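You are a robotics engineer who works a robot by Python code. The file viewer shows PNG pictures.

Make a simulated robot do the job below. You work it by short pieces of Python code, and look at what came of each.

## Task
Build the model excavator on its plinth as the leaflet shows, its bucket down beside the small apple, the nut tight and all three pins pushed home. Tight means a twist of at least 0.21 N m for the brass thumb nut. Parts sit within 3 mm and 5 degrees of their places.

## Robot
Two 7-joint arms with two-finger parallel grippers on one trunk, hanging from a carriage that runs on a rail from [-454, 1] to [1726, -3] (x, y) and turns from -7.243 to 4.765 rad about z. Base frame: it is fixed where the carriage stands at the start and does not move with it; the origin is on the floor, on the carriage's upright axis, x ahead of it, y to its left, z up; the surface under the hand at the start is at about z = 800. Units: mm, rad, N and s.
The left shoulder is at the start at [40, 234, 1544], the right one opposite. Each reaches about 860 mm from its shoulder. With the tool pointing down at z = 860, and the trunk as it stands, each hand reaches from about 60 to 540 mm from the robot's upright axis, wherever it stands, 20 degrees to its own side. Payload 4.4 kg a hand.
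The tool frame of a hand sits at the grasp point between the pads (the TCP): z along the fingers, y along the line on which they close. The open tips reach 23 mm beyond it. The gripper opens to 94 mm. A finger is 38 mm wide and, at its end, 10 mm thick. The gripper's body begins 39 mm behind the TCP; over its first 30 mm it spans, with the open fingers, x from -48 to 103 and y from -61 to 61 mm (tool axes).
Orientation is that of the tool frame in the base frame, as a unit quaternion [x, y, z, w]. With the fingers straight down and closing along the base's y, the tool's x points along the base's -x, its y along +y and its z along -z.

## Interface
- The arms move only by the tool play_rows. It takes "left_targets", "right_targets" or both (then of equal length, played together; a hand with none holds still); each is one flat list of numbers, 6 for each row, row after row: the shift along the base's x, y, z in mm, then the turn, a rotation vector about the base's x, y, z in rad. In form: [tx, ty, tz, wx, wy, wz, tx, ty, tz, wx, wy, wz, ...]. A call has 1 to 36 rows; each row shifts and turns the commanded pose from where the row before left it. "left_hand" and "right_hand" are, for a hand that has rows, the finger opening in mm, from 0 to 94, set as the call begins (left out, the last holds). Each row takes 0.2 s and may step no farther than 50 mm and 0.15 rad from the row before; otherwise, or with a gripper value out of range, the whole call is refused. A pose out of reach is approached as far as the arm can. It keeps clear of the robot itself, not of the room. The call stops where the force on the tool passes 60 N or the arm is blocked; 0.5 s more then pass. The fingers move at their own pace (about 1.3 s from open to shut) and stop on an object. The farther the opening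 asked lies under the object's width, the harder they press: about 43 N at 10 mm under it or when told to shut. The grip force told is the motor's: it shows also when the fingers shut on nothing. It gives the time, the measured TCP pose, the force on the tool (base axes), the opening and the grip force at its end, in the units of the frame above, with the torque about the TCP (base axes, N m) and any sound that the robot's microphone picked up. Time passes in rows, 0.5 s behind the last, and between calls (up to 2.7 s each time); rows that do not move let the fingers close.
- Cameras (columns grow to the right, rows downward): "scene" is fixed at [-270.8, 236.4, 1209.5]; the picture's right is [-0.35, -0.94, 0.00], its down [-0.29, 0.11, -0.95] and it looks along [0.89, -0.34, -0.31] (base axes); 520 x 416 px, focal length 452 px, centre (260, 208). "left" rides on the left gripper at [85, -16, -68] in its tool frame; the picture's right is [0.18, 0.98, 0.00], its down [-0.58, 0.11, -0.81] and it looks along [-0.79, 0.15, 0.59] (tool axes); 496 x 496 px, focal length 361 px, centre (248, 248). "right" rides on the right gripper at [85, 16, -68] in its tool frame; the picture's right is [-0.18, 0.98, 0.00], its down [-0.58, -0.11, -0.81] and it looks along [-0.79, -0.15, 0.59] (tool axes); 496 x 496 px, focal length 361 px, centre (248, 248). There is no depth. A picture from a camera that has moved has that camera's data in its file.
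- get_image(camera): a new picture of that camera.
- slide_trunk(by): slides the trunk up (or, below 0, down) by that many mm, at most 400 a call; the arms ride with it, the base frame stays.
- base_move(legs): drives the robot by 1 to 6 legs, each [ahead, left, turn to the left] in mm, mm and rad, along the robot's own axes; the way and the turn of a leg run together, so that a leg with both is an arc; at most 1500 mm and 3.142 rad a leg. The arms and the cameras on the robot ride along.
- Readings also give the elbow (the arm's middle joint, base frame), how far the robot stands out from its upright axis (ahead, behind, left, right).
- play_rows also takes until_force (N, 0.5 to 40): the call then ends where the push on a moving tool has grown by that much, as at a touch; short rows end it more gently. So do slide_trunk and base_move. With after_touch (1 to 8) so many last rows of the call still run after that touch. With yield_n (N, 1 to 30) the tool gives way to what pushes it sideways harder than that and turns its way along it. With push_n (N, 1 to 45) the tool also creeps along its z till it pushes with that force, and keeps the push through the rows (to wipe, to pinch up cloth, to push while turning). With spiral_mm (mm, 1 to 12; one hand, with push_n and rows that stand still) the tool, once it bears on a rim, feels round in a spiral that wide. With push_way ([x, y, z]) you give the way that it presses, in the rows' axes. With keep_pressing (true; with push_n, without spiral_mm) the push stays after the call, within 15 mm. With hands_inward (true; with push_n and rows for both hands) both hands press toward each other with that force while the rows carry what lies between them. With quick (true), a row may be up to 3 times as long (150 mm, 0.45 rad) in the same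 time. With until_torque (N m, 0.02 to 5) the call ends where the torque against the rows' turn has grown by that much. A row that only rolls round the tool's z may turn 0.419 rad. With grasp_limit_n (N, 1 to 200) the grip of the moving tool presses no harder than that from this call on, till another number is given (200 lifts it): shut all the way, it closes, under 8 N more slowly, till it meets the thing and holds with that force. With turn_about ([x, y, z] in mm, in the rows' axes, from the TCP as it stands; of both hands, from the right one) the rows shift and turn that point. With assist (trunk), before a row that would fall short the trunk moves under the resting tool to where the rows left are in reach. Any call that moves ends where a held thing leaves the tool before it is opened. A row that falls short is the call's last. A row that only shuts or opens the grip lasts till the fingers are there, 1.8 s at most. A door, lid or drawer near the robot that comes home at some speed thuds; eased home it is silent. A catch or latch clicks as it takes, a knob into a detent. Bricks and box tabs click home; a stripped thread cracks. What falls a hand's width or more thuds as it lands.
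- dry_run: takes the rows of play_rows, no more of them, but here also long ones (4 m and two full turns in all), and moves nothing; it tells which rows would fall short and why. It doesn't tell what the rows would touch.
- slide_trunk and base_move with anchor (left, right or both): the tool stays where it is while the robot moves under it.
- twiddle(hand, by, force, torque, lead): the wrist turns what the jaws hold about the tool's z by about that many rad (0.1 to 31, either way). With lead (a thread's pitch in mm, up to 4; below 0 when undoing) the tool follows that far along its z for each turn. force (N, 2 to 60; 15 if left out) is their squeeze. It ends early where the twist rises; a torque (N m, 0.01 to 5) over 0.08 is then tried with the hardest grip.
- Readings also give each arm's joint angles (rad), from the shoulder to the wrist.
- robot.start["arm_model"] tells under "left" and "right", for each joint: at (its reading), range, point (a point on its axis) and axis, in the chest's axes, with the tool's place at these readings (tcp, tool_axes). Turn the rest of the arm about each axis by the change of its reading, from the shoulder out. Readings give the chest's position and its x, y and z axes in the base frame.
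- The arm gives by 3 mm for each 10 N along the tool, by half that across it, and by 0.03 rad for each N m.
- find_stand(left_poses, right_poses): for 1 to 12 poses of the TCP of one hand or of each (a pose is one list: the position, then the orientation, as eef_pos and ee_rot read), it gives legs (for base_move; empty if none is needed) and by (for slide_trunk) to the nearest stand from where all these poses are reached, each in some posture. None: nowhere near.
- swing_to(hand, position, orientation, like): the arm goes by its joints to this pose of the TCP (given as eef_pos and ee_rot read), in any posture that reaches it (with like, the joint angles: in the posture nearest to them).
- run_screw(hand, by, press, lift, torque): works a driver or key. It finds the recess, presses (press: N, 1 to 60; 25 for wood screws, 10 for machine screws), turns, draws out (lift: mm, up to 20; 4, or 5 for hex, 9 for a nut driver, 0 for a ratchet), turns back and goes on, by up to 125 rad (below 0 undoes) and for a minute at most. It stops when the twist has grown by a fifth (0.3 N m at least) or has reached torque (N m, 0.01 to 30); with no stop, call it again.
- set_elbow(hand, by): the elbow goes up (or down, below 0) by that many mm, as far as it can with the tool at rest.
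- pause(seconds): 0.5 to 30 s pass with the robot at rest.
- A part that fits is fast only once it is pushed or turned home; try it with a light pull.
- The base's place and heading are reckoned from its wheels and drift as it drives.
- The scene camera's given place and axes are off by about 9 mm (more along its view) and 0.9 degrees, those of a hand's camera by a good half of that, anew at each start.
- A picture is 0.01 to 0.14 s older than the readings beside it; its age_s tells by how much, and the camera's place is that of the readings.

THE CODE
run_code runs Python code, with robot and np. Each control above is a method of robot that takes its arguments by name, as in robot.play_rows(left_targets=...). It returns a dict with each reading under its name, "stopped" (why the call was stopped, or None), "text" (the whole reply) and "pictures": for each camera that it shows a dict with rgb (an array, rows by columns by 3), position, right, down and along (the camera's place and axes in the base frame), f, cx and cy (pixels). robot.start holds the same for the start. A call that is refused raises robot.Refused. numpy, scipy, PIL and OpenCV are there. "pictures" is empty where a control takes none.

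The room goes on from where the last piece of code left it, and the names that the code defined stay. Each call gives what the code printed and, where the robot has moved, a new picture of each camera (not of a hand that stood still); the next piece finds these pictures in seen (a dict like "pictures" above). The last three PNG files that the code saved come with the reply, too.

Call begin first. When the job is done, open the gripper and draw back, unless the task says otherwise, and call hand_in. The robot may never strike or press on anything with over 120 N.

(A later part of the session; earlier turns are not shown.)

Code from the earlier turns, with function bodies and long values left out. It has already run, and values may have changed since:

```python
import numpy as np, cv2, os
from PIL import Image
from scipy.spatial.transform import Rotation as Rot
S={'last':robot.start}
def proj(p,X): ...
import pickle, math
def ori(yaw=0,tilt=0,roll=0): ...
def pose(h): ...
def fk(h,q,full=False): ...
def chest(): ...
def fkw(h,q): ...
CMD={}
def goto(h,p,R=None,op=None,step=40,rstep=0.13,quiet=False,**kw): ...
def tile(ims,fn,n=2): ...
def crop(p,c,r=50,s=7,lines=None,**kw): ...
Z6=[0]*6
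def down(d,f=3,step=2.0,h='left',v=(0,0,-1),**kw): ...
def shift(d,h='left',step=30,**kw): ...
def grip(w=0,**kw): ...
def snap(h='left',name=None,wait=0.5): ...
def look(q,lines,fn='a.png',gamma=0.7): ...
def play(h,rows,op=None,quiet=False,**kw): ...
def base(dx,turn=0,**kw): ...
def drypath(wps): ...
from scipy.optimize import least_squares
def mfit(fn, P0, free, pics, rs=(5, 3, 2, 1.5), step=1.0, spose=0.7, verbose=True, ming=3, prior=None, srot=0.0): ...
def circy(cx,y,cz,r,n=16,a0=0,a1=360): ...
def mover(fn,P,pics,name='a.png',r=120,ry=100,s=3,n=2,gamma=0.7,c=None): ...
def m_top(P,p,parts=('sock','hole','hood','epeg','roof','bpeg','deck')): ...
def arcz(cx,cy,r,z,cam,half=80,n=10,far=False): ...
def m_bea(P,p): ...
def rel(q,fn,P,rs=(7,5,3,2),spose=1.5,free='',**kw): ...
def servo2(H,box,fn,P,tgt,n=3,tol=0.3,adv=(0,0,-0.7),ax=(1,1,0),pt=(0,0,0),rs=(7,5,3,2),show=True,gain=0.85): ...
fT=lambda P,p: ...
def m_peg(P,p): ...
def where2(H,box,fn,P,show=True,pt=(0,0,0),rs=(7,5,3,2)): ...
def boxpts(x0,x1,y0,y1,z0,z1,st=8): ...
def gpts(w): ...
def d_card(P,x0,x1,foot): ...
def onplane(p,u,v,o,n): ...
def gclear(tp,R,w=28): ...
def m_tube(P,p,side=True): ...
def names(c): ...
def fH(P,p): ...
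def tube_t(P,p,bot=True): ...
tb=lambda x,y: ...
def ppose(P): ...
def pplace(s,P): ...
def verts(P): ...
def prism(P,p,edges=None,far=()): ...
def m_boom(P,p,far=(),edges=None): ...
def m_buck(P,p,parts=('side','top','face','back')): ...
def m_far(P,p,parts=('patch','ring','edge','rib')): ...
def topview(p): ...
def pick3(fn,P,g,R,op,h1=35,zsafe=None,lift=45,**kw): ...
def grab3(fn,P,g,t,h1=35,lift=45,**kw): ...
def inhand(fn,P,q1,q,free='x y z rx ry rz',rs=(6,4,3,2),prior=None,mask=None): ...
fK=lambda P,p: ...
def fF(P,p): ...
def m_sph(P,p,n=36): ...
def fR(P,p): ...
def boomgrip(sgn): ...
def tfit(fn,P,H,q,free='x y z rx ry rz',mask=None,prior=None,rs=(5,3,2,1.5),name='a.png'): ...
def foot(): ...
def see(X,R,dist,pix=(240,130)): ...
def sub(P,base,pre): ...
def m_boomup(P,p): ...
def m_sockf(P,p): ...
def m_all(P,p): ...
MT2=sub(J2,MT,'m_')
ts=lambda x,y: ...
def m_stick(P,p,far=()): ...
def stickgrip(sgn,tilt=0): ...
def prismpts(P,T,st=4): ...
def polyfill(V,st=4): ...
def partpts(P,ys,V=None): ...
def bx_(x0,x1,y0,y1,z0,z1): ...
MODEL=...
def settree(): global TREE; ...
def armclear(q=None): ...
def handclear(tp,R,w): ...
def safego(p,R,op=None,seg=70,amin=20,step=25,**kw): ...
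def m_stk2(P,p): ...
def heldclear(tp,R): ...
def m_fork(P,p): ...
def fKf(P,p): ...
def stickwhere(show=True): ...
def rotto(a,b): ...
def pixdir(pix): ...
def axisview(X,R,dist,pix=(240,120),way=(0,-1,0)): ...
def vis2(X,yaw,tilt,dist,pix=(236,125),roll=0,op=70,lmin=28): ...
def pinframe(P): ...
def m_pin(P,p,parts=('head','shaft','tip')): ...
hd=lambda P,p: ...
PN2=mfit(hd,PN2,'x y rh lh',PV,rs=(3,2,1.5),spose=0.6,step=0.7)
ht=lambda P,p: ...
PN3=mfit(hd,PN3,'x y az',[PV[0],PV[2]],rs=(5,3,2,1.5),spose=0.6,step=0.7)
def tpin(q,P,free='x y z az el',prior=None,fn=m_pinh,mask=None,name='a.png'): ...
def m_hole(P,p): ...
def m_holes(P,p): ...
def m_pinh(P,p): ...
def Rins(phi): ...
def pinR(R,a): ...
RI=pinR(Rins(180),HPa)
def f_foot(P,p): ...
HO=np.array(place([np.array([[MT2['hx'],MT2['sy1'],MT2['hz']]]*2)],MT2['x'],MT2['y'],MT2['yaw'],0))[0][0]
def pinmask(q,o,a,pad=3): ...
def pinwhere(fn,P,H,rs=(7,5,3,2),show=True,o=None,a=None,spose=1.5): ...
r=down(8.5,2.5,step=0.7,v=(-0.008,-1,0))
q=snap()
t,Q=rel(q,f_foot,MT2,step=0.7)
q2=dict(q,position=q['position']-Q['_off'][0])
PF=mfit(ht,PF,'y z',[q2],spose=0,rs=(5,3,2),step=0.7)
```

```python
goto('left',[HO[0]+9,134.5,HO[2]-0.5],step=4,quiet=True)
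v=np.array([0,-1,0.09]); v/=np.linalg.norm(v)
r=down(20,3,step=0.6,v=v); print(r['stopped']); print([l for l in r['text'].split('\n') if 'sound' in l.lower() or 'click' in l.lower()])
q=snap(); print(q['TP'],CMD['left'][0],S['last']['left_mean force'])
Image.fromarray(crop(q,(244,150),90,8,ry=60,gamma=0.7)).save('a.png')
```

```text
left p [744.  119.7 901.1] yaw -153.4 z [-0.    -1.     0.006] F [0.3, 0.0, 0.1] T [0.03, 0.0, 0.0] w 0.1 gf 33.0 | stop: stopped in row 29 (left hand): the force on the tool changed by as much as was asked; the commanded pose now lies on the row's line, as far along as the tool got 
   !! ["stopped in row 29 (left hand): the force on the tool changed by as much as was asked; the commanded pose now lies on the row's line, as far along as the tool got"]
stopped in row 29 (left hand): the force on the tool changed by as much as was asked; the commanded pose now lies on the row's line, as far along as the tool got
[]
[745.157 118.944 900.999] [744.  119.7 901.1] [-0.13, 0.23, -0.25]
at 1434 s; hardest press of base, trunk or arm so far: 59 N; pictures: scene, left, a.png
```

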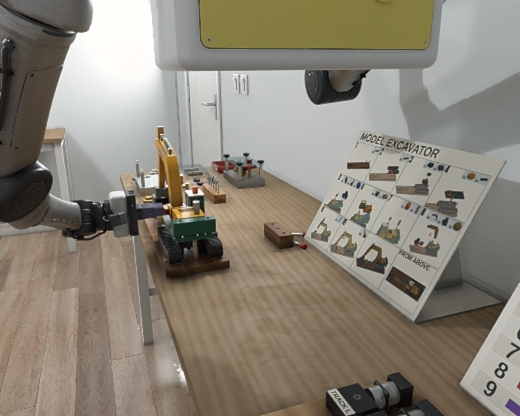

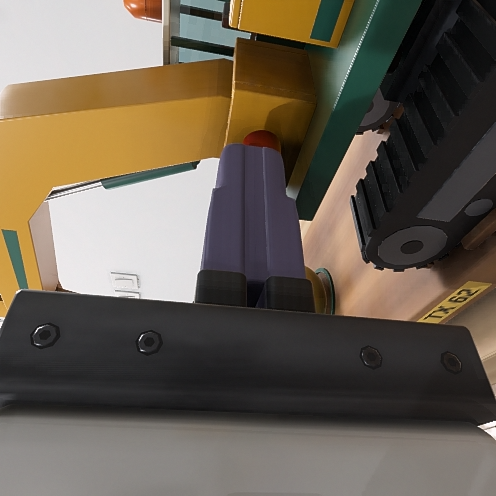

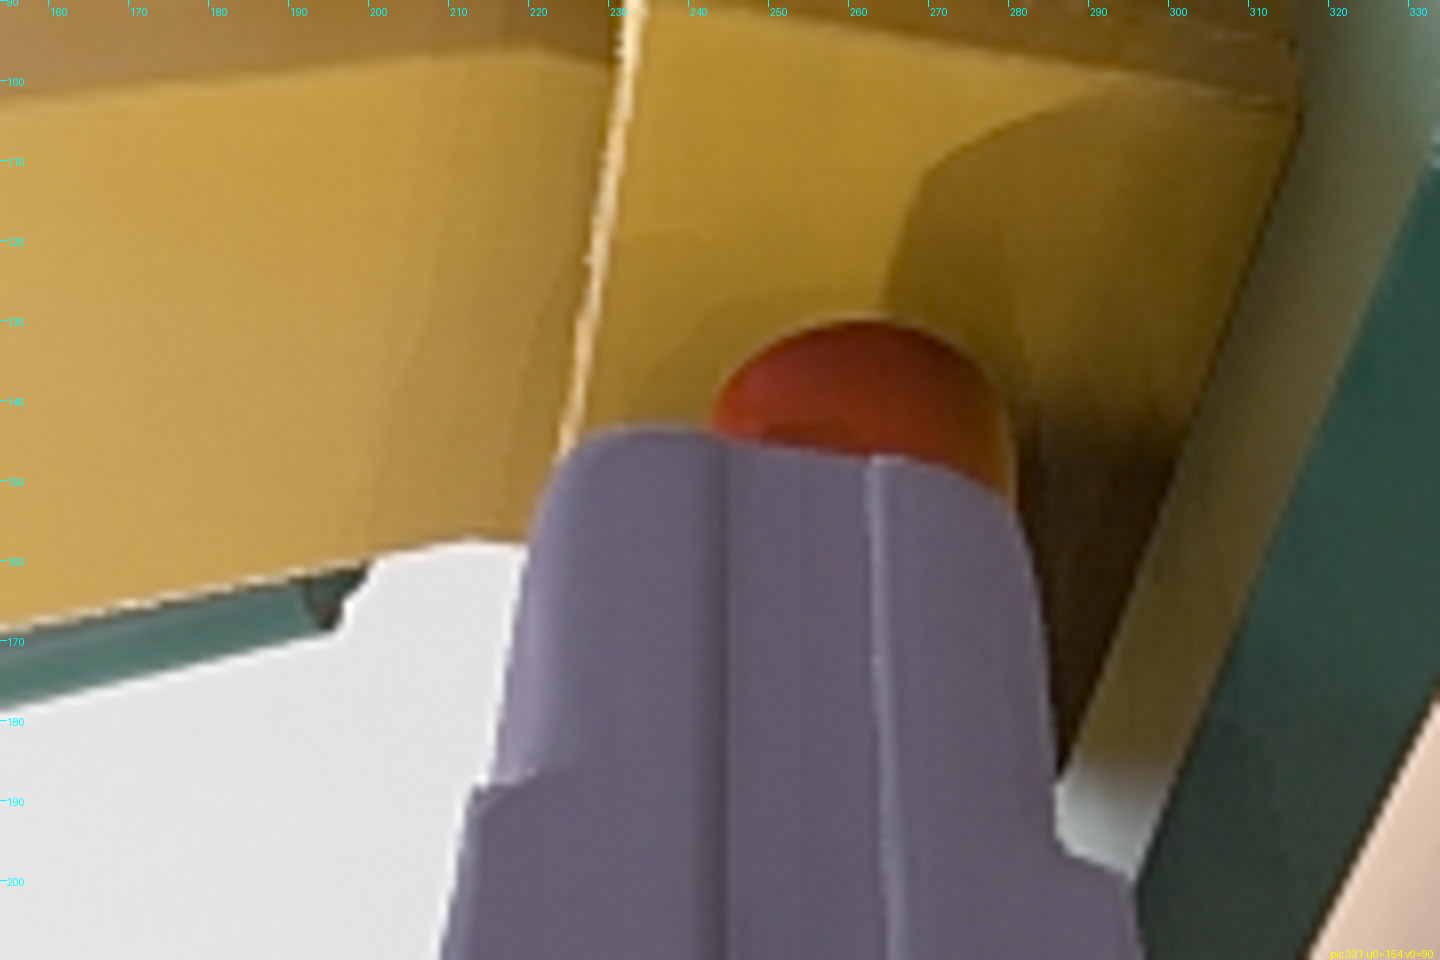

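```python
def headgap(q,fn,P,H,parts=('head','top'),y0=0.5,free='y z',name='a.png',rs=(7,5,3,2)):
    qq=dict(q); M=np.zeros((496,496),np.uint8); A=np.linspace(0,6.28,16)[:,None]; C=np.cos(A)*[1,0,0]+np.sin(A)*[0,0,1]
    cv2.fillConvexPoly(M,cv2.convexHull(proj(q,np.r_[H+8*C,H+[0,12+y0,0]+8*C]).astype(np.int32)),1); qq['mask']=q['mask']|M
    t,Q=rel(qq,fn,P,rs,step=0.7); q2=dict(q,position=q['position']-Q['_off'][0])
    f=lambda P_,p:m_pin(P_,p,parts)
    PF=mfit(f,dict(PN2,x=H[0],y=H[1]+y0,z=H[2]-0.6,az=-90,el=0),free,[q2],spose=0,rs=(5,3,2),step=0.7,verbose=False); g=np.array([PF['x'],PF['y'],PF['z']])-H
    print('head rel hole',g.round(2),'off',Q['_off'][0].round(1))
    im=crop(q2,H,60,6,lines=list(fn(Q,q2))+f(PF,q2),ry=60,gamma=0.7); tile([im,crop(q2,H,60,6,ry=60,gamma=0.7)],name,2); return g
headgap(q,f_foot,MT2,HO,('under',),name='b.png')
shift([0,20,0],step=5,quiet=True); grip(44,quiet=True); shift([-8,0,-2],quiet=True)
q=snap(); headgap(q,f_foot,MT2,HO)
```

```text
head rel hole [ 0.   -0.11 -0.98] off [ 0.   0.  -0.1]
head rel hole [ 0.   -0.17 -0.99] off [ 1.2 -0.2  0. ]
at 1437 s; hardest press of base, trunk or arm so far: 59 N; pictures: scene, left, b.png, a.png
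```

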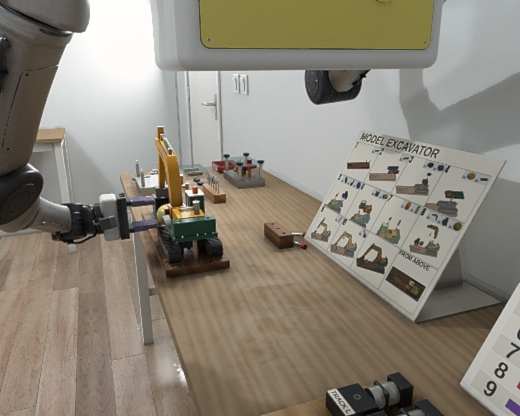

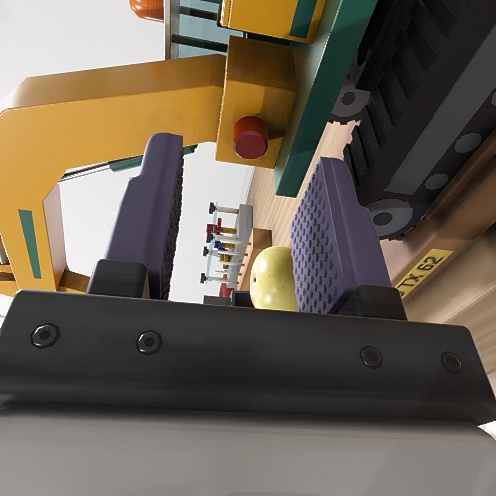

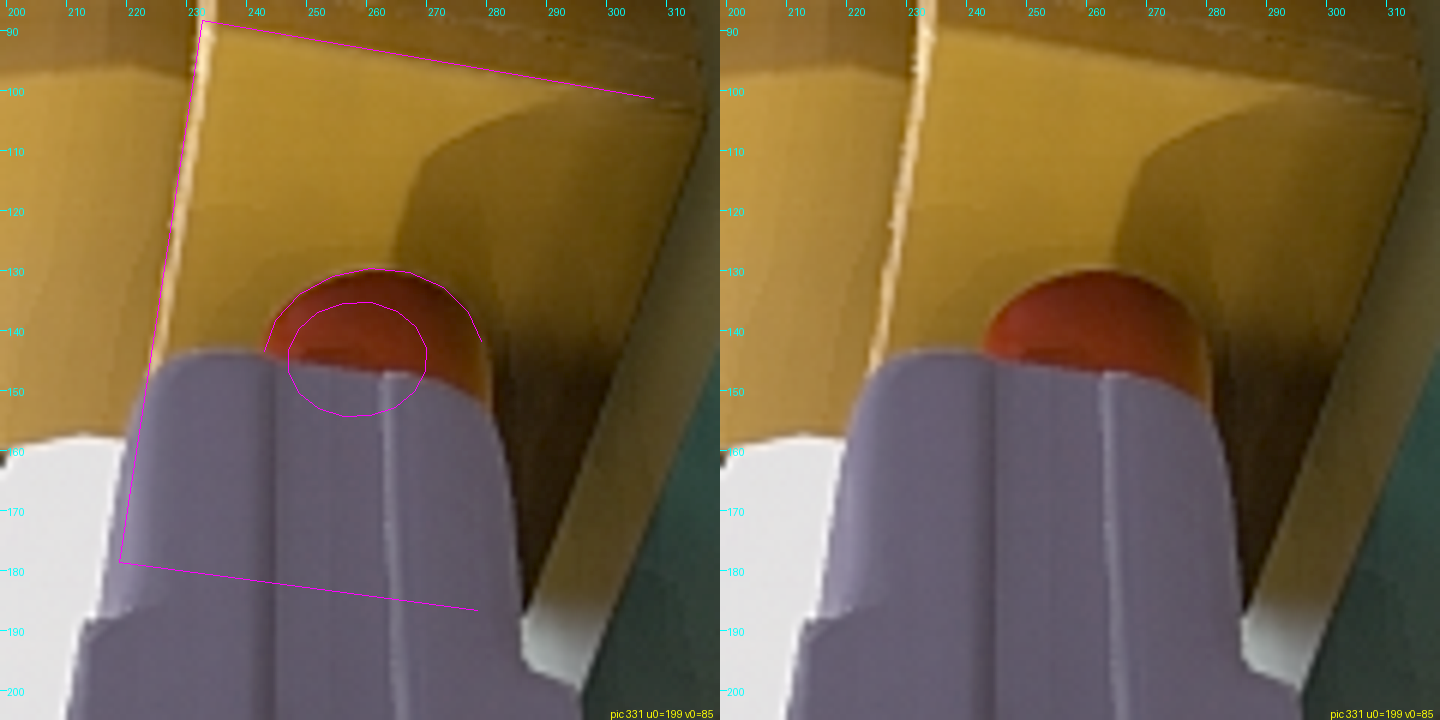

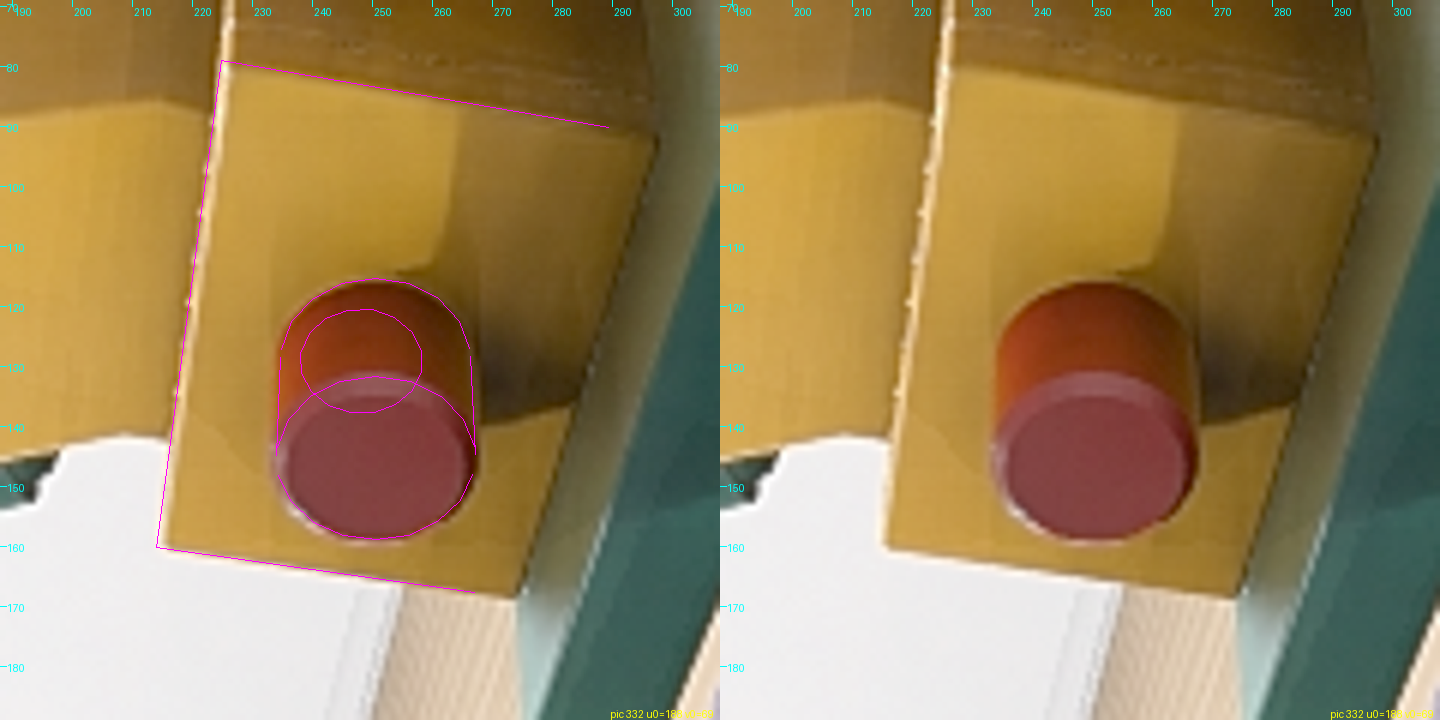

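```python
def cylpts(o,a,r,t0,t1):
    a=np.array(a,float); e1=np.cross(a,[0,0,1.]); e1/=np.linalg.norm(e1); e2=np.cross(a,e1)
    return np.array([o+a*t+rr*(math.cos(A)*e1+math.sin(A)*e2) for t in np.arange(t0,t1+0.1,2.6) for A in np.linspace(0,6.28,12) for rr in(r,r/2)])
MODEL.append(cylpts(HO,(0,1,0),6.5,0,10.6)); settree()
def quat(R): return list(Rot.from_matrix(R).as_quat())
def boxd(P,lo,hi): return np.linalg.norm(np.maximum(np.maximum(np.array(lo)-P,P-np.array(hi)),0),axis=1)
def near(tp,R,w):
    F,B=gpts(w); out=[]
    for G in(F,B):
        W=tp+G@R.T; out.append(dict(leaf=round(d_card(W,260,682.5,-237).min(),1),block=round(boxd(W,(644,-189.5,800),(748,-153,836)).min(),1),z=round(W[:,2].min(),1)))
    return out
o3,a3=pinframe(PN3); o2,a2=pinframe(PN2)
h3=np.array([a3[0],a3[1],0]); h3/=np.linalg.norm(h3); h2=np.array([a2[0],a2[1],0]); h2/=np.linalg.norm(h2)
R3=ori(PN3['az']-180,0); g3=o3+h3*(-5.3-3); g3[2]=824.5
R2=ori(PN2['az']-180,0); g2=o2+h2*(2.5+18.5); g2[2]=824
print(g3,near(g3,R3,22)); print(g2,near(g2,R2,18))
for along in(-4,-2,0):
  for tilt in (0,8):
    R=ori(PN2['az']-180,tilt); g=o2+h2*(along+18.5); g[2]=824.5+18.5*math.sin(math.radians(tilt)); print(along,tilt,near(g,R,20))
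print(robot.find_stand(left_poses=[list(g3)+quat(R3),list(g2)+quat(R2)])['text'])
```

```text
[ 622.704 -207.316  824.5  ] [{'leaf': np.float64(6.2), 'block': np.float64(5.2), 'z': np.float64(801.5)}, {'leaf': np.float64(13.3), 'block': np.float64(27.5), 'z': np.float64(863.5)}]
[ 714.681 -226.748  824.   ] [{'leaf': np.float64(11.4), 'block': np.float64(7.9), 'z': np.float64(801.0)}, {'leaf': np.float64(13.4), 'block': np.float64(27.0), 'z': np.float64(863.0)}]
-4 0 [{'leaf': np.float64(5.3), 'block': np.float64(11.7), 'z': np.float64(801.5)}, {'leaf': np.float64(8.0), 'block': np.float64(27.5), 'z': np.float64(863.5)}]
-4 8 [{'leaf': np.float64(4.9), 'block': np.float64(10.8), 'z': np.float64(801.7)}, {'leaf': np.float64(18.1), 'block': np.float64(26.2), 'z': np.float64(861.3)}]
-2 0 [{'leaf': np.float64(7.2), 'block': np.float64(10.3), 'z': np.float64(801.5)}, {'leaf': np.float64(9.8), 'block': np.float64(27.5), 'z': np.float64(863.5)}]
-2 8 [{'leaf': np.float64(6.6), 'block': np.float64(9.4), 'z': np.float64(801.7)}, {'leaf': np.float64(20.0), 'block': np.float64(26.2), 'z': np.float64(861.3)}]
0 0 [{'leaf': np.float64(9.1), 'block': np.float64(8.9), 'z': np.float64(801.5)}, {'leaf': np.float64(11.5), 'block': np.float64(27.5), 'z': np.float64(863.5)}]
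0 8 [{'leaf': np.float64(8.3), 'block': np.float64(8.0), 'z': np.float64(801.7)}, {'leaf': np.float64(21.9), 'block': np.float64(26.2), 'z': np.float64(861.3)}]
legs: [[75.5, 0.3, 0.0], [0.0, 0.0, -0.262]]
by: -200.0
at 1437 s; hardest press of base, trunk or arm so far: 59 N; pictures: scene
```

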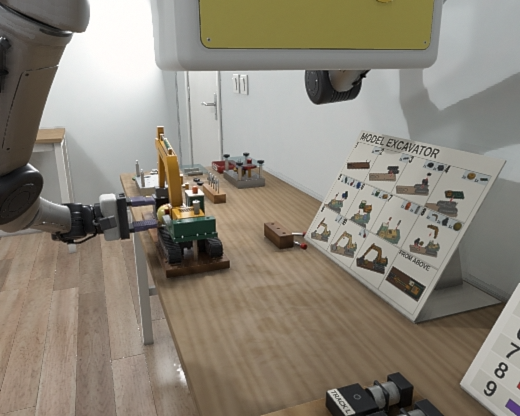

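```python
c_,C_=chest(); print(c_,C_.round(3))
qr=S['last']['right_joint angles']; p_,R_,pts=fkw('right',qr); print('right',pts.round(0),p_.round(0))
LIM=np.array(robot.start['arm_model']['left']['range'])
def ik(tp,R,c,q0,wq=0.02,q3=None):
    def f(q):
        p,Rr,pts,ax=fk('left',q,True)
        e=[(c+C_@p-tp)/1.0,Rot.from_matrix(C_@Rr@R.T).as_rotvec()*300,(q-q0)*wq]
        if q3 is not None: e.append([(q[2]-q3)*20])
        return np.concatenate(e)
    s=least_squares(f,np.clip(q0,LIM[:,0]+0.05,LIM[:,1]-0.05),bounds=(LIM[:,0]+0.03,LIM[:,1]-0.03)); q=s.x
    p,Rr,pts,ax=fk('left',q,True); P=c+pts@C_.T; out=[]
    for a,b,r_ in[(P[1],P[3],62),(P[3],P[5],48)]:
        L=a+np.linspace(0,1,30)[:,None]*(b-a); out.append(round(TREE.query(L)[0].min()-r_))
    return q,np.linalg.norm(s.fun[:6]),out,P[3].round()
q0=np.array([0.9,-0.3,-1.47,0.74,0.9,-1.3,-1.3])
R2=ori(PN2['az']-180,8); g2=o2+h2*(-2+18.5); g2[2]=824.3+2.57
for bx in(256,330,400,460):
  for cz in(1362,1300,1240):
    c=np.array([bx-2.4,0,cz]); s=''
    for g,R in((g2,R2),(g3,R3)):
        q,e,cl,el=ik(g,R,c,q0); s+=' | e %.1f q %s cl %s'%(e,q.round(2).tolist(),cl)
    print(bx,cz,s)
```

```text
[ 252.1   -1.5 1363.5] [[ 1.     0.002  0.   ]
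 [-0.002  1.     0.   ]
 [ 0.     0.     1.   ]]
right [[ 292. -163. 1364.]
 [ 292. -236. 1364.]
 [ 386. -246. 1303.]
 [ 622. -267. 1187.]
 [ 687. -261. 1274.]
 [ 762. -245. 1482.]
 [ 816. -243. 1494.]] [ 920. -241. 1518.]
256 1362  | e 37.2 q [0.85, -0.37, -1.57, 0.6, 1.09, -1.1, -1.33] cl [155, 109] | e 0.0 q [0.77, -0.34, -1.67, 0.83, 0.87, -1.23, -1.67] cl [141, 107]
256 1300  | e 15.9 q [0.94, -0.37, -1.57, 0.68, 1.15, -1.21, -1.27] cl [113, 88] | e 0.0 q [0.86, -0.27, -1.65, 1.08, 0.91, -1.37, -1.55] cl [95, 70]
256 1240  | e 0.2 q [1.04, -0.37, -1.57, 0.77, 1.22, -1.31, -1.2] cl [77, 66] | e 0.0 q [0.94, -0.24, -1.61, 1.24, 0.96, -1.49, -1.48] cl [57, 39]
330 1362  | e 8.4 q [0.76, -0.37, -1.57, 0.72, 0.96, -1.16, -1.19] cl [119, 91] | e 0.0 q [0.73, -0.28, -1.76, 1.08, 0.8, -1.3, -1.45] cl [104, 78]
330 1300  | e 0.0 q [0.8, -0.33, -1.47, 0.93, 0.9, -1.34, -1.1] cl [64, 56] | e 0.0 q [0.81, -0.25, -1.73, 1.29, 0.85, -1.43, -1.36] cl [67, 45]
330 1240  | e 0.0 q [0.86, -0.28, -1.43, 1.11, 0.93, -1.48, -1.01] cl [28, 20] | e 0.0 q [0.89, -0.23, -1.68, 1.44, 0.91, -1.55, -1.29] cl [38, 16]
400 1362  | e 0.0 q [0.66, -0.32, -1.56, 0.95, 0.8, -1.26, -1.02] cl [72, 62] | e 0.0 q [0.67, -0.27, -1.84, 1.23, 0.73, -1.35, -1.28] cl [69, 64]
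400 1300  | e 0.0 q [0.72, -0.27, -1.53, 1.17, 0.82, -1.41, -0.92] cl [27, 22] | e 0.0 q [0.75, -0.25, -1.8, 1.42, 0.79, -1.49, -1.2] cl [26, 35]
400 1240  | e 0.0 q [0.78, -0.25, -1.49, 1.33, 0.87, -1.54, -0.84] cl [-1, -13] | e 0.0 q [0.83, -0.25, -1.75, 1.56, 0.86, -1.6, -1.13] cl [-4, 2]
460 1362  | e 0.0 q [0.59, -0.28, -1.62, 1.11, 0.72, -1.31, -0.88] cl [31, 28] | e 0.0 q [0.61, -0.28, -1.9, 1.32, 0.67, -1.4, -1.16] cl [31, 41]
460 1300  | e 0.0 q [0.65, -0.25, -1.59, 1.32, 0.75, -1.46, -0.79] cl [-11, -12] | e 0.0 q [0.69, -0.27, -1.87, 1.5, 0.74, -1.53, -1.08] cl [-14, -3]
460 1240  | e 0.0 q [0.71, -0.25, -1.54, 1.46, 0.8, -1.59, -0.71] cl [-28, -39] | e 0.0 q [0.77, -0.29, -1.82, 1.64, 0.82, -1.65, -1.01] cl [-42, -35]
at 1437 s; hardest press of base, trunk or arm so far: 59 N; pictures: none, as the robot has not moved
```

```python
AL=28
def obl(o,az,al=AL,zc=801.3):
    # slanted grasp of a lying pin; o = centre of the head's underside
    R=ori(az-180,-(90-al)); h=np.array([math.cos(math.radians(az)),math.sin(math.radians(az)),0])
    corner=np.array([o[0],o[1],zc])-h*8.5
    tp=corner-R@np.array([-18.5,0,23]); return tp,R
for bx in(256,180):
  for spot in((520,-40),(520,30)):
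    for az in(-90,-70,-50,-30):
        tp,R=obl(np.array([*spot,806.5]),az); c=np.array([bx-2.4,0,1362]); best=None
        for q0 in([0.5,0.5,-1.0,1.6,1.5,-0.7,1.5],[0.5,0.5,-1.0,1.6,1.5,-0.7,-2.5],[0.5,0.5,-1.0,1.6,2.4,-0.7,1.5]):
            q,e,cl,el=ik(tp,R,c,np.array(q0),q3=None)
            if best is None or e<best[1]-0.05: best=(q,e,cl)
        print(bx,spot,az,'e %.1f'%best[1],best[0].round(2),best[2],handclear(tp,R,24))
print(near(tp,R,24), R.round(2))
```

```text
256 (520, -40) -90 e 0.0 [ 0.13  0.47 -1.09  1.65  1.41 -0.55  1.86] [326, 35] (np.float64(40.2), np.float64(14.3))
256 (520, -40) -70 e 0.0 [-0.23  0.3  -0.72  1.73  1.   -0.52  2.05] [375, 88] (np.float64(49.3), np.float64(43.9))
256 (520, -40) -50 e 0.0 [ 0.11  0.48 -1.37  1.76  2.34  0.49  1.19] [337, 136] (np.float64(50.0), np.float64(66.5))
256 (520, -40) -30 e 0.0 [-0.24  0.28 -1.    1.73  2.12  0.56  1.15] [379, 172] (np.float64(51.3), np.float64(79.9))
256 (520, 30) -90 e 0.0 [ 0.11  0.62 -1.06  1.69  1.63 -0.56  1.67] [376, 73] (np.float64(40.2), np.float64(14.2))
256 (520, 30) -70 e 0.0 [-0.18  0.53 -0.8   1.78  1.23 -0.4   1.99] [406, 110] (np.float64(44.2), np.float64(43.8))
256 (520, 30) -50 e 0.0 [ 0.07  0.65 -1.32  1.82  2.23  0.4   1.31] [390, 144] (np.float64(45.5), np.float64(65.8))
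256 (520, 30) -30 e 0.0 [-0.25  0.46 -0.99  1.82  2.12  0.53  1.26] [410, 172] (np.float64(49.3), np.float64(79.3))
180 (520, -40) -90 e 0.0 [ 0.27  0.41 -1.06  1.48  1.58 -0.63  1.76] [330, 35] (np.float64(40.2), np.float64(14.3))
180 (520, -40) -70 e 0.0 [-0.01  0.31 -0.79  1.6   1.11 -0.51  2.09] [376, 88] (np.float64(49.3), np.float64(43.9))
180 (520, -40) -50 e 0.0 [ 0.32  0.46 -1.44  1.66  2.45  0.45  1.27] [340, 136] (np.float64(50.0), np.float64(66.5))
180 (520, -40) -30 e 0.0 [-0.02  0.29 -1.08  1.65  2.3   0.6   1.15] [378, 172] (np.float64(51.3), np.float64(79.9))
180 (520, 30) -90 e 0.0 [ 0.22  0.54 -1.    1.53  1.72 -0.69  1.62] [377, 73] (np.float64(40.2), np.float64(14.2))
180 (520, 30) -70 e 0.0 [ 0.05  0.53 -0.89  1.65  1.38 -0.4   1.99] [411, 110] (np.float64(44.2), np.float64(43.8))
180 (520, 30) -50 e 0.0 [ 0.29  0.62 -1.4   1.72  2.34  0.36  1.38] [395, 144] (np.float64(45.5), np.float64(65.8))
180 (520, 30) -30 e 0.0 [-0.02  0.47 -1.08  1.74  2.3   0.56  1.25] [415, 172] (np.float64(49.3), np.float64(79.3))
[{'leaf': np.float64(219.1), 'block': np.float64(204.1), 'z': np.float64(801.3)}, {'leaf': np.float64(236.3), 'block': np.float64(248.7), 'z': np.float64(811.9)}] [[ 0.41 -0.5   0.76]
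 [-0.23 -0.87 -0.44]
 [ 0.88  0.   -0.47]]
at 1437 s; hardest press of base, trunk or arm so far: 59 N; pictures: none, as the robot has not moved
```

```python
safego([735,215,950],RI)
safego([700,230,1000],ori(0,0))
safego([560,230,1060],ori(-30,0))
safego([550,80,1080],ori(-90,0))
safego([580,-80,1030],ori(-140,0),op=24)
base(40)
wps=[(g3+[0,25,110],R3),(g3+[0,0,50],R3),(g3,R3)]
print([near(p_,R_,24) for p_,R_ in wps])
if drypath(wps):
    for p_,R_ in wps[:2]: safego(p_,R_)
    q=snap(); t,Q=rel(q,hd,PN3,(7,5,3,2),step=0.7); print('rel',t-g3,Q['_off'])
    look(q,np.array(m_pin(Q,q))+Q['_off'][0])
```

```text
at [735. 215. 950.] hand 18.7 arm [342, 230] q [0.414, 0.613, -0.709, 1.136, 2.459, -1.328, -0.368]
at [ 700.  230. 1000.] hand 104.2 arm [426, 168] q [0.929, 0.85, -1.335, 1.927, 1.091, -1.473, 1.054]
at [ 560.  230. 1060.] hand 111.0 arm [469, 280] q [0.934, 1.047, -1.403, 2.449, 1.068, -1.557, 0.859]
at [ 550.   80. 1080.] hand 126.9 arm [355, 260] q [1.105, 0.553, -1.545, 2.377, 1.136, -1.693, 0.222]
at [ 580.  -80. 1030.] hand 102.5 arm [220, 191] q [1.164, 0.098, -1.696, 1.899, 1.138, -1.559, -0.609]
left p [ 618.4  -82.2 1029.2] yaw -139.9 z [-0.002  0.006 -1.   ] F [-0.8, -0.1, 0.0] T [-0.04, 0.03, 0.0] w 23.7 gf 0.0 | stop: None 
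left q [1.162, 0.098, -1.696, 1.901, 1.136, -1.557, -0.607] elbow [674.2, 238.8, 1208.5] out [696.0, 94.0, 306.0, 319.0] base [292.0, -2.6, -0.002] chest [291.9, -2.6, 1363.1]
['hardest press of base, trunk or arm so far: 59 N']
[[{'leaf': np.float64(82.0), 'block': np.float64(75.5), 'z': np.float64(911.5)}, {'leaf': np.float64(90.0), 'block': np.float64(137.5), 'z': np.float64(973.5)}], [{'leaf': np.float64(30.4), 'block': np.float64(16.4), 'z': np.float64(851.5)}, {'leaf': np.float64(38.3), 'block': np.float64(77.5), 'z': np.float64(913.5)}], [{'leaf': np.float64(5.4), 'block': np.float64(5.3), 'z': np.float64(801.5)}, {'leaf': np.float64(13.3), 'block': np.float64(27.5), 'z': np.float64(863.5)}]]
6 rows: every row is in reach
at [ 623. -182.  934.] hand 102.8 arm [147, 140] q [1.075, -0.187, -1.852, 1.426, 1.1, -1.344, -1.264]
at [ 623. -207.  874.] hand 143.9 arm [144, 129] q [0.962, -0.288, -1.899, 1.168, 1.063, -1.25, -1.363]
rel [ 1.538  0.985 50.468] [[-1.807  0.549 -0.32 ]]
at 1460 s; hardest press of base, trunk or arm so far: 59 N; pictures: scene, right, left, a.png
```

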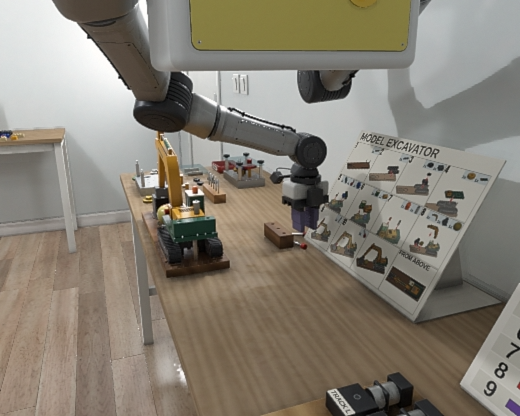

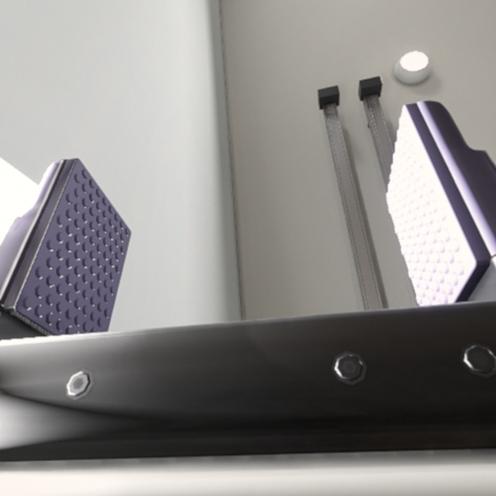

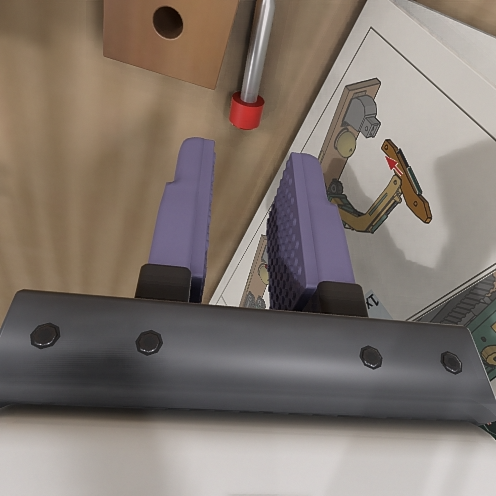

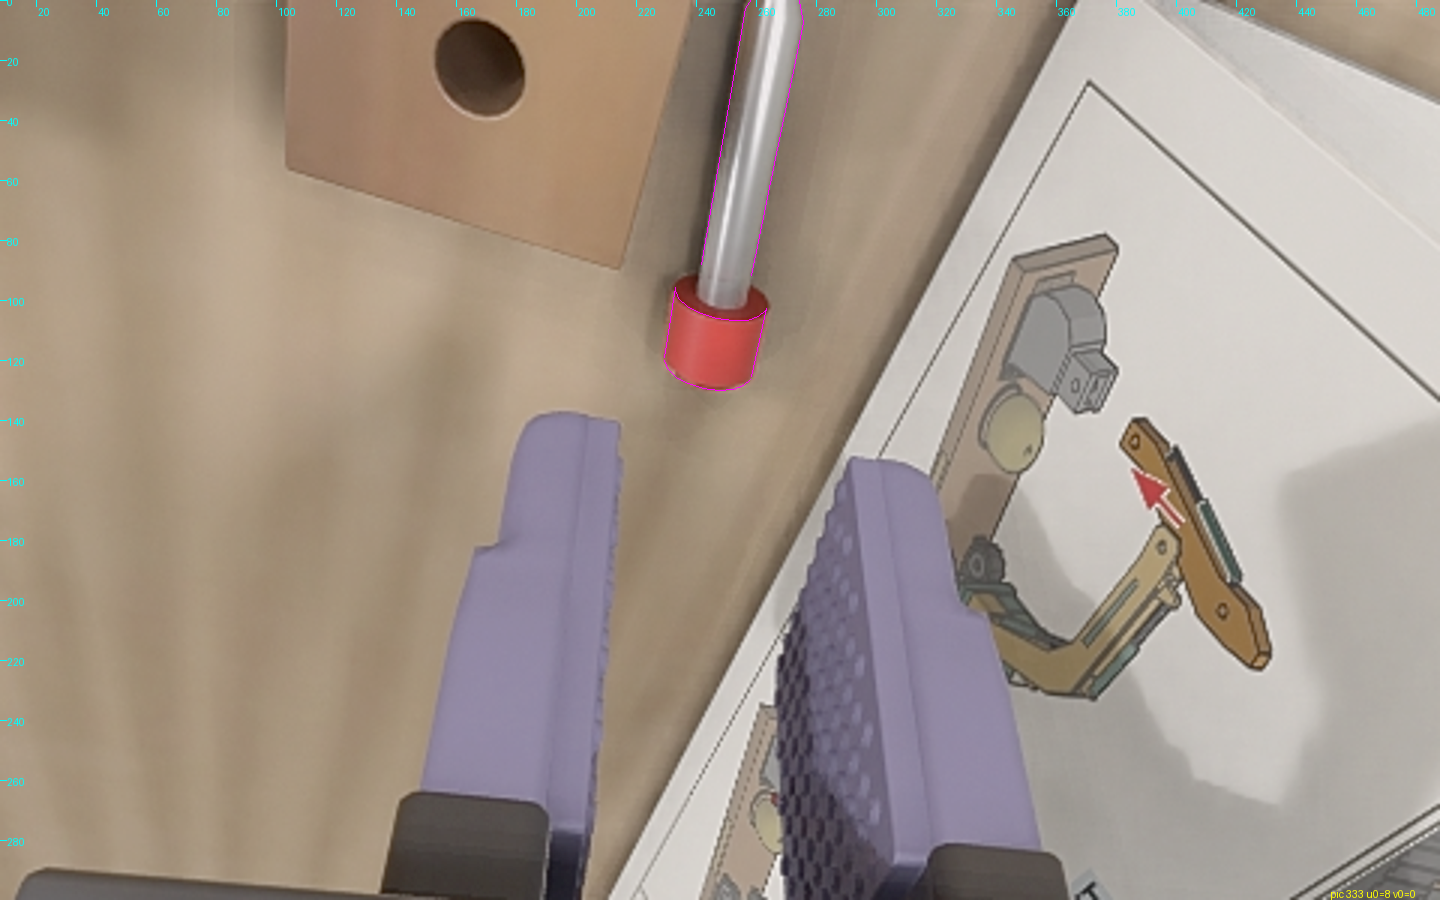

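```python
shift((g3-t)*[1,1,0],op=22,quiet=True)
r=shift([0,0,-32],step=5,until_force=3,quiet=True); assert not r['stopped']
q=snap(); t,Q=rel(q,hd,PN3,(7,5,3,2),step=0.7); print('rel',t-g3,q['TP']-g3)
e=g3-t; e[2]=g3[2]+1.0-(t[2]+q['TP'][2])/2; assert np.linalg.norm(e[:2])<3
shift(e*[1,1,0],quiet=True); r=shift([0,0,e[2]],step=2,until_force=3,quiet=True); print(r['stopped'])
q=snap(); t,Q=rel(q,hd,PN3,(7,5,3,2),step=0.7); print('rel',t-g3,q['TP']-g3,S['last']['left_mean force'],armclear())
look(q,np.array(m_pin(Q,q))+Q['_off'][0])
```

```text
rel [-2.414 -0.918 15.953] [-1.482 -0.599 19.379]
None
rel [-2.774 -2.262 -4.904] [ 1.613 -0.413 -0.023] [0.04, 0.02, -0.21] [138, 104]
at 1467 s; hardest press of base, trunk or arm so far: 59 N; pictures: scene, left, a.png
```

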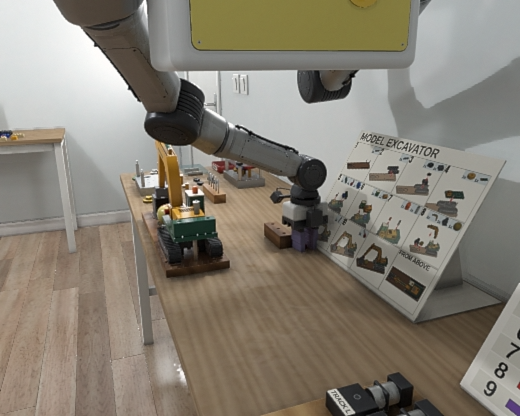

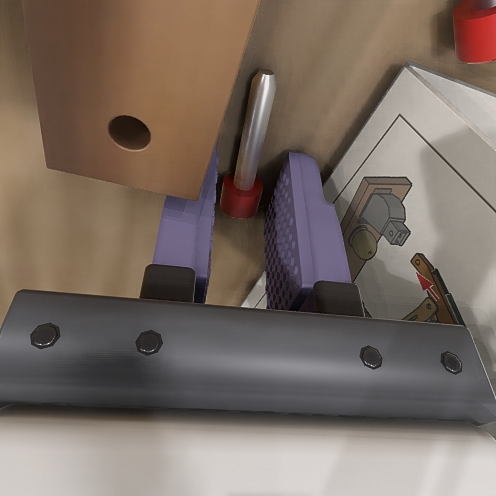

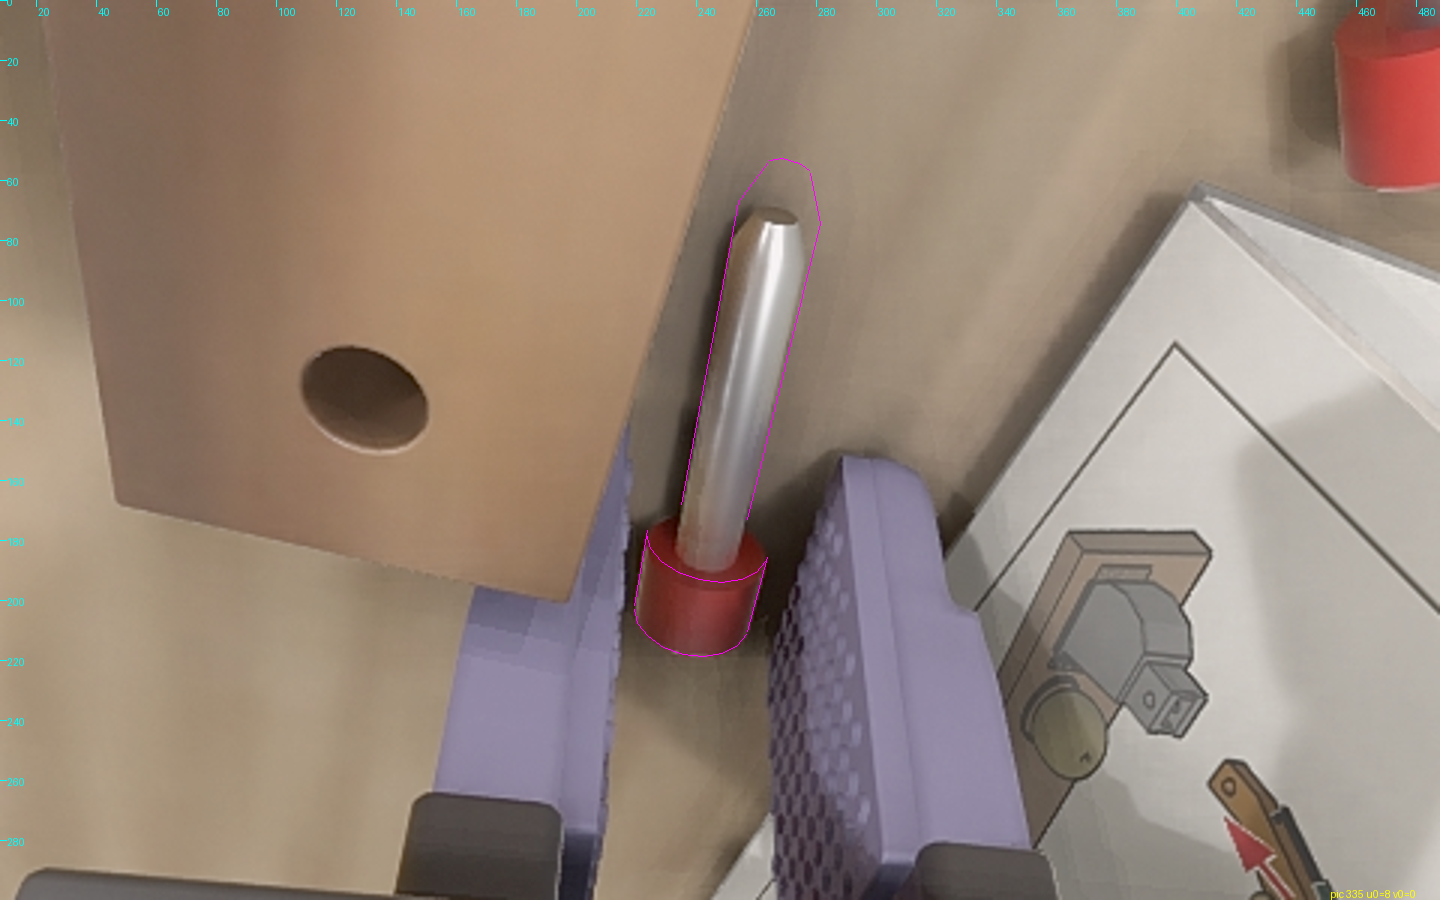

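```python
grip(0); q1=snap(); zpick=q1['TP'][2]; print(q1['TP'],S['last']['left_mean force'])
r=shift([0,0,50],step=5,until_force=4,quiet=True); print(r['stopped'])
shift([0,25,60],step=15,quiet=True)
qh=snap(); print(S['last']['left_grip_width'])
tile([crop(q1,(245,150),90,4,ry=100,gamma=0.7),crop(qh,(245,150),90,4,ry=100,gamma=0.7)],'a.png',2)
```

```text
left p [ 624.8 -208.1  824.8] yaw -172.0 z [ 0.002 -0.002 -1.   ] F [0.4, -0.3, 0.4] T [0.0, 0.03, -0.01] w 12.5 gf 42.8 | stop: None 
[ 624.32  -207.728  824.473] [0.16, 0.28, -0.17]
None
12.5
at 1473 s; hardest press of base, trunk or arm so far: 59 N; pictures: scene, left, a.png
```

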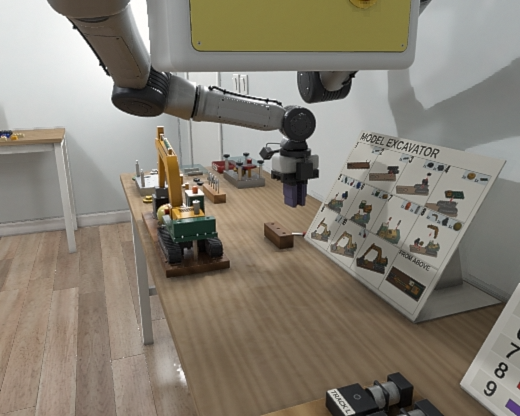

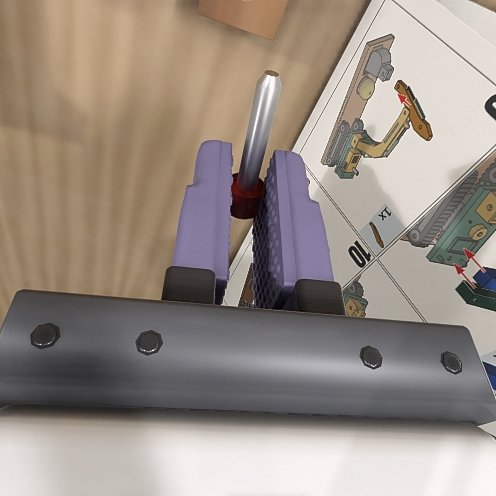

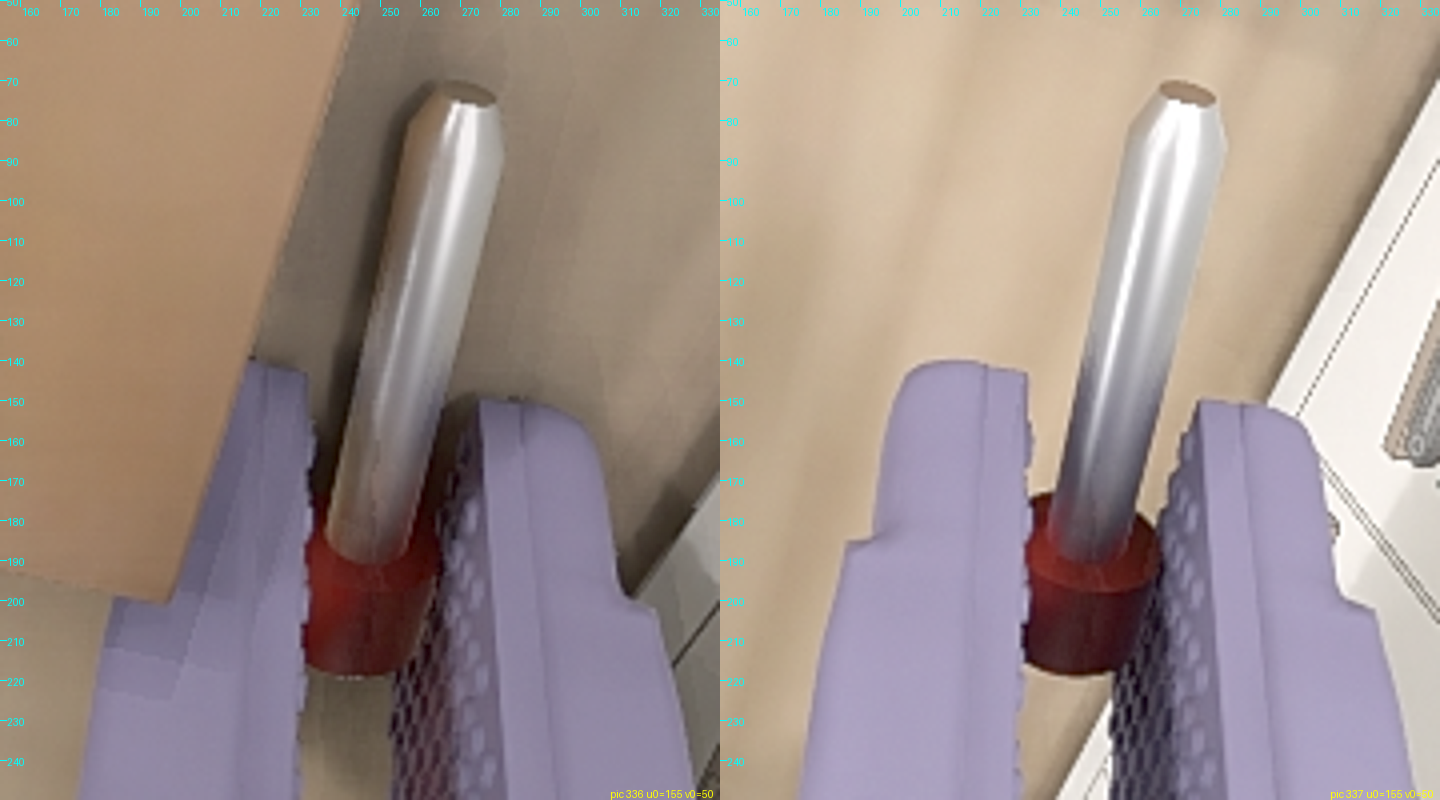

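```python
safego([560,-110,950],ori(-190,0))
base(-60)
SP=np.array([465,-10,824.5]); RD=ori(-255,0)
wps=[(SP+[10,-30,110],ori(-225,0)),(SP+[0,0,40],RD),(SP,RD)]
if drypath(wps):
    for p_,R_ in wps[:2]: safego(p_,R_)
    shift([0,0,-33],step=6,quiet=True)
    r=down(9,1.5,step=0.6); print(pose('left')[0],S['last']['left_joint angles'])
```

```text
at [ 560. -110.  950.] hand 109.3 arm [166, 152] q [1.126, -0.04, -1.946, 1.812, 1.045, -1.367, -1.325]
left p [ 500.  -108.9  947.7] yaw 170.0 z [ 0.     0.002 -1.   ] F [-0.1, 0.3, -0.3] T [0.0, 0.04, 0.02] w 12.5 gf 43.2 | stop: None 
left q [1.126, -0.04, -1.946, 1.81, 1.047, -1.367, -1.325] elbow [606.2, 191.2, 1191.3] out [696.0, 94.0, 297.0, 319.0] base [234.6, -0.8, -0.003] chest [233.2, -0.7, 1363.6]
['hardest press of base, trunk or arm so far: 59 N']
6 rows: every row is in reach
at [475. -40. 934.] hand 101.2 arm [226, 174] q [1.213, 0.054, -2.126, 2.0, 0.979, -1.248, -1.777]
at [465. -10. 864.] hand 83.8 arm [220, 130] q [1.136, 0.075, -2.269, 1.909, 0.848, -1.126, -2.281]
left p [463.9 -10.2 825.3] yaw 105.3 z [ 0.001  0.004 -1.   ] F [0.6, -0.4, -0.2] T [-0.01, 0.0, -0.01] w 12.5 gf 43.2 | stop: stopped in row 13 (left hand): the force on the tool changed by as much as was asked; the commanded pose now lies on the row's line, as far along as the tool got 
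   !! ["stopped in row 13 (left hand): the force on the tool changed by as much as was asked; the commanded pose now lies on the row's line, as far along as the tool got"]
[463.9 -10.2 825.3] [1.028, 0.094, -2.248, 1.792, 0.796, -1.11, -2.358]
at 1484 s; hardest press of base, trunk or arm so far: 59 N; pictures: scene, right, left
```

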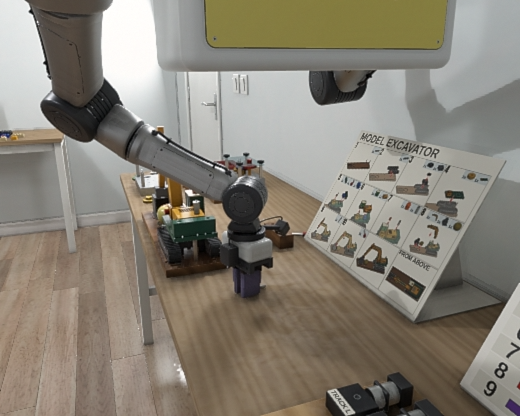

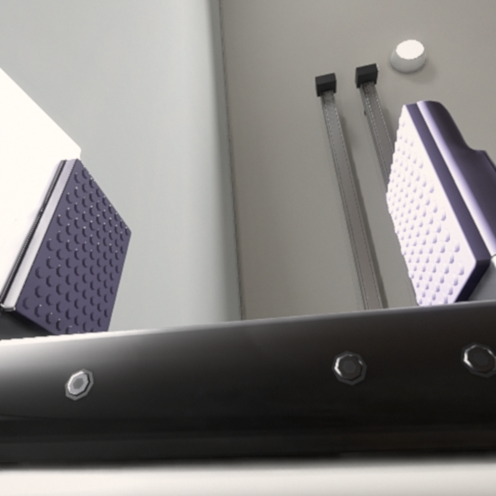

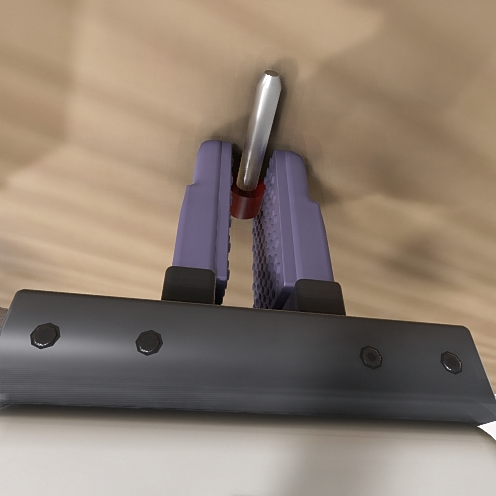

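```python
grip(17); play('left',[Z6]*5,quiet=True); qa=snap(); grip(26,quiet=True)
r=shift([0,0,35],step=6,quiet=True); qb=snap(wait=1.0)
tile([crop(qa,(245,150),90,4,ry=100,gamma=0.7),crop(qb,(245,110),90,4,ry=100,gamma=0.7)],'b.png',2)
PN2.update(rs=3.35,rt=1.85,lt=3.0)
o=qa['TP']+qa['TR']@np.array([7,0,18]); PL=dict(PN2,x=o[0],y=o[1],z=806.5,az=-75,el=-5)
full=lambda P,p:m_pin(P,p,('head','shaft','tip'))
PL=mfit(full,PL,'x y az ls rh lh',[qa,qb],rs=(7,5,3,2),step=0.7,spose=0.6); mover(full,PL,[qa,qb],r=60,ry=90,s=5)
```

```text
left p [464.  -10.1 825.3] yaw 105.0 z [ 0.001  0.002 -1.   ] F [0.3, -0.8, 0.2] T [0.0, 0.02, -0.01] w 17.4 gf 0.0 | stop: None 
x=466.25(0.44) y=-17.08(0.49) az=-75.89(0.06) ls=35.17(0.13) rh=6.71(0.04) lh=12.59(0.08) | n [128, 176] rms 0.35 off [[0.3, -0.3, 0.2], [-0.3, 0.3, -1.1]]
at 1490 s; hardest press of base, trunk or arm so far: 59 N; pictures: scene, left, b.png, a.png
```

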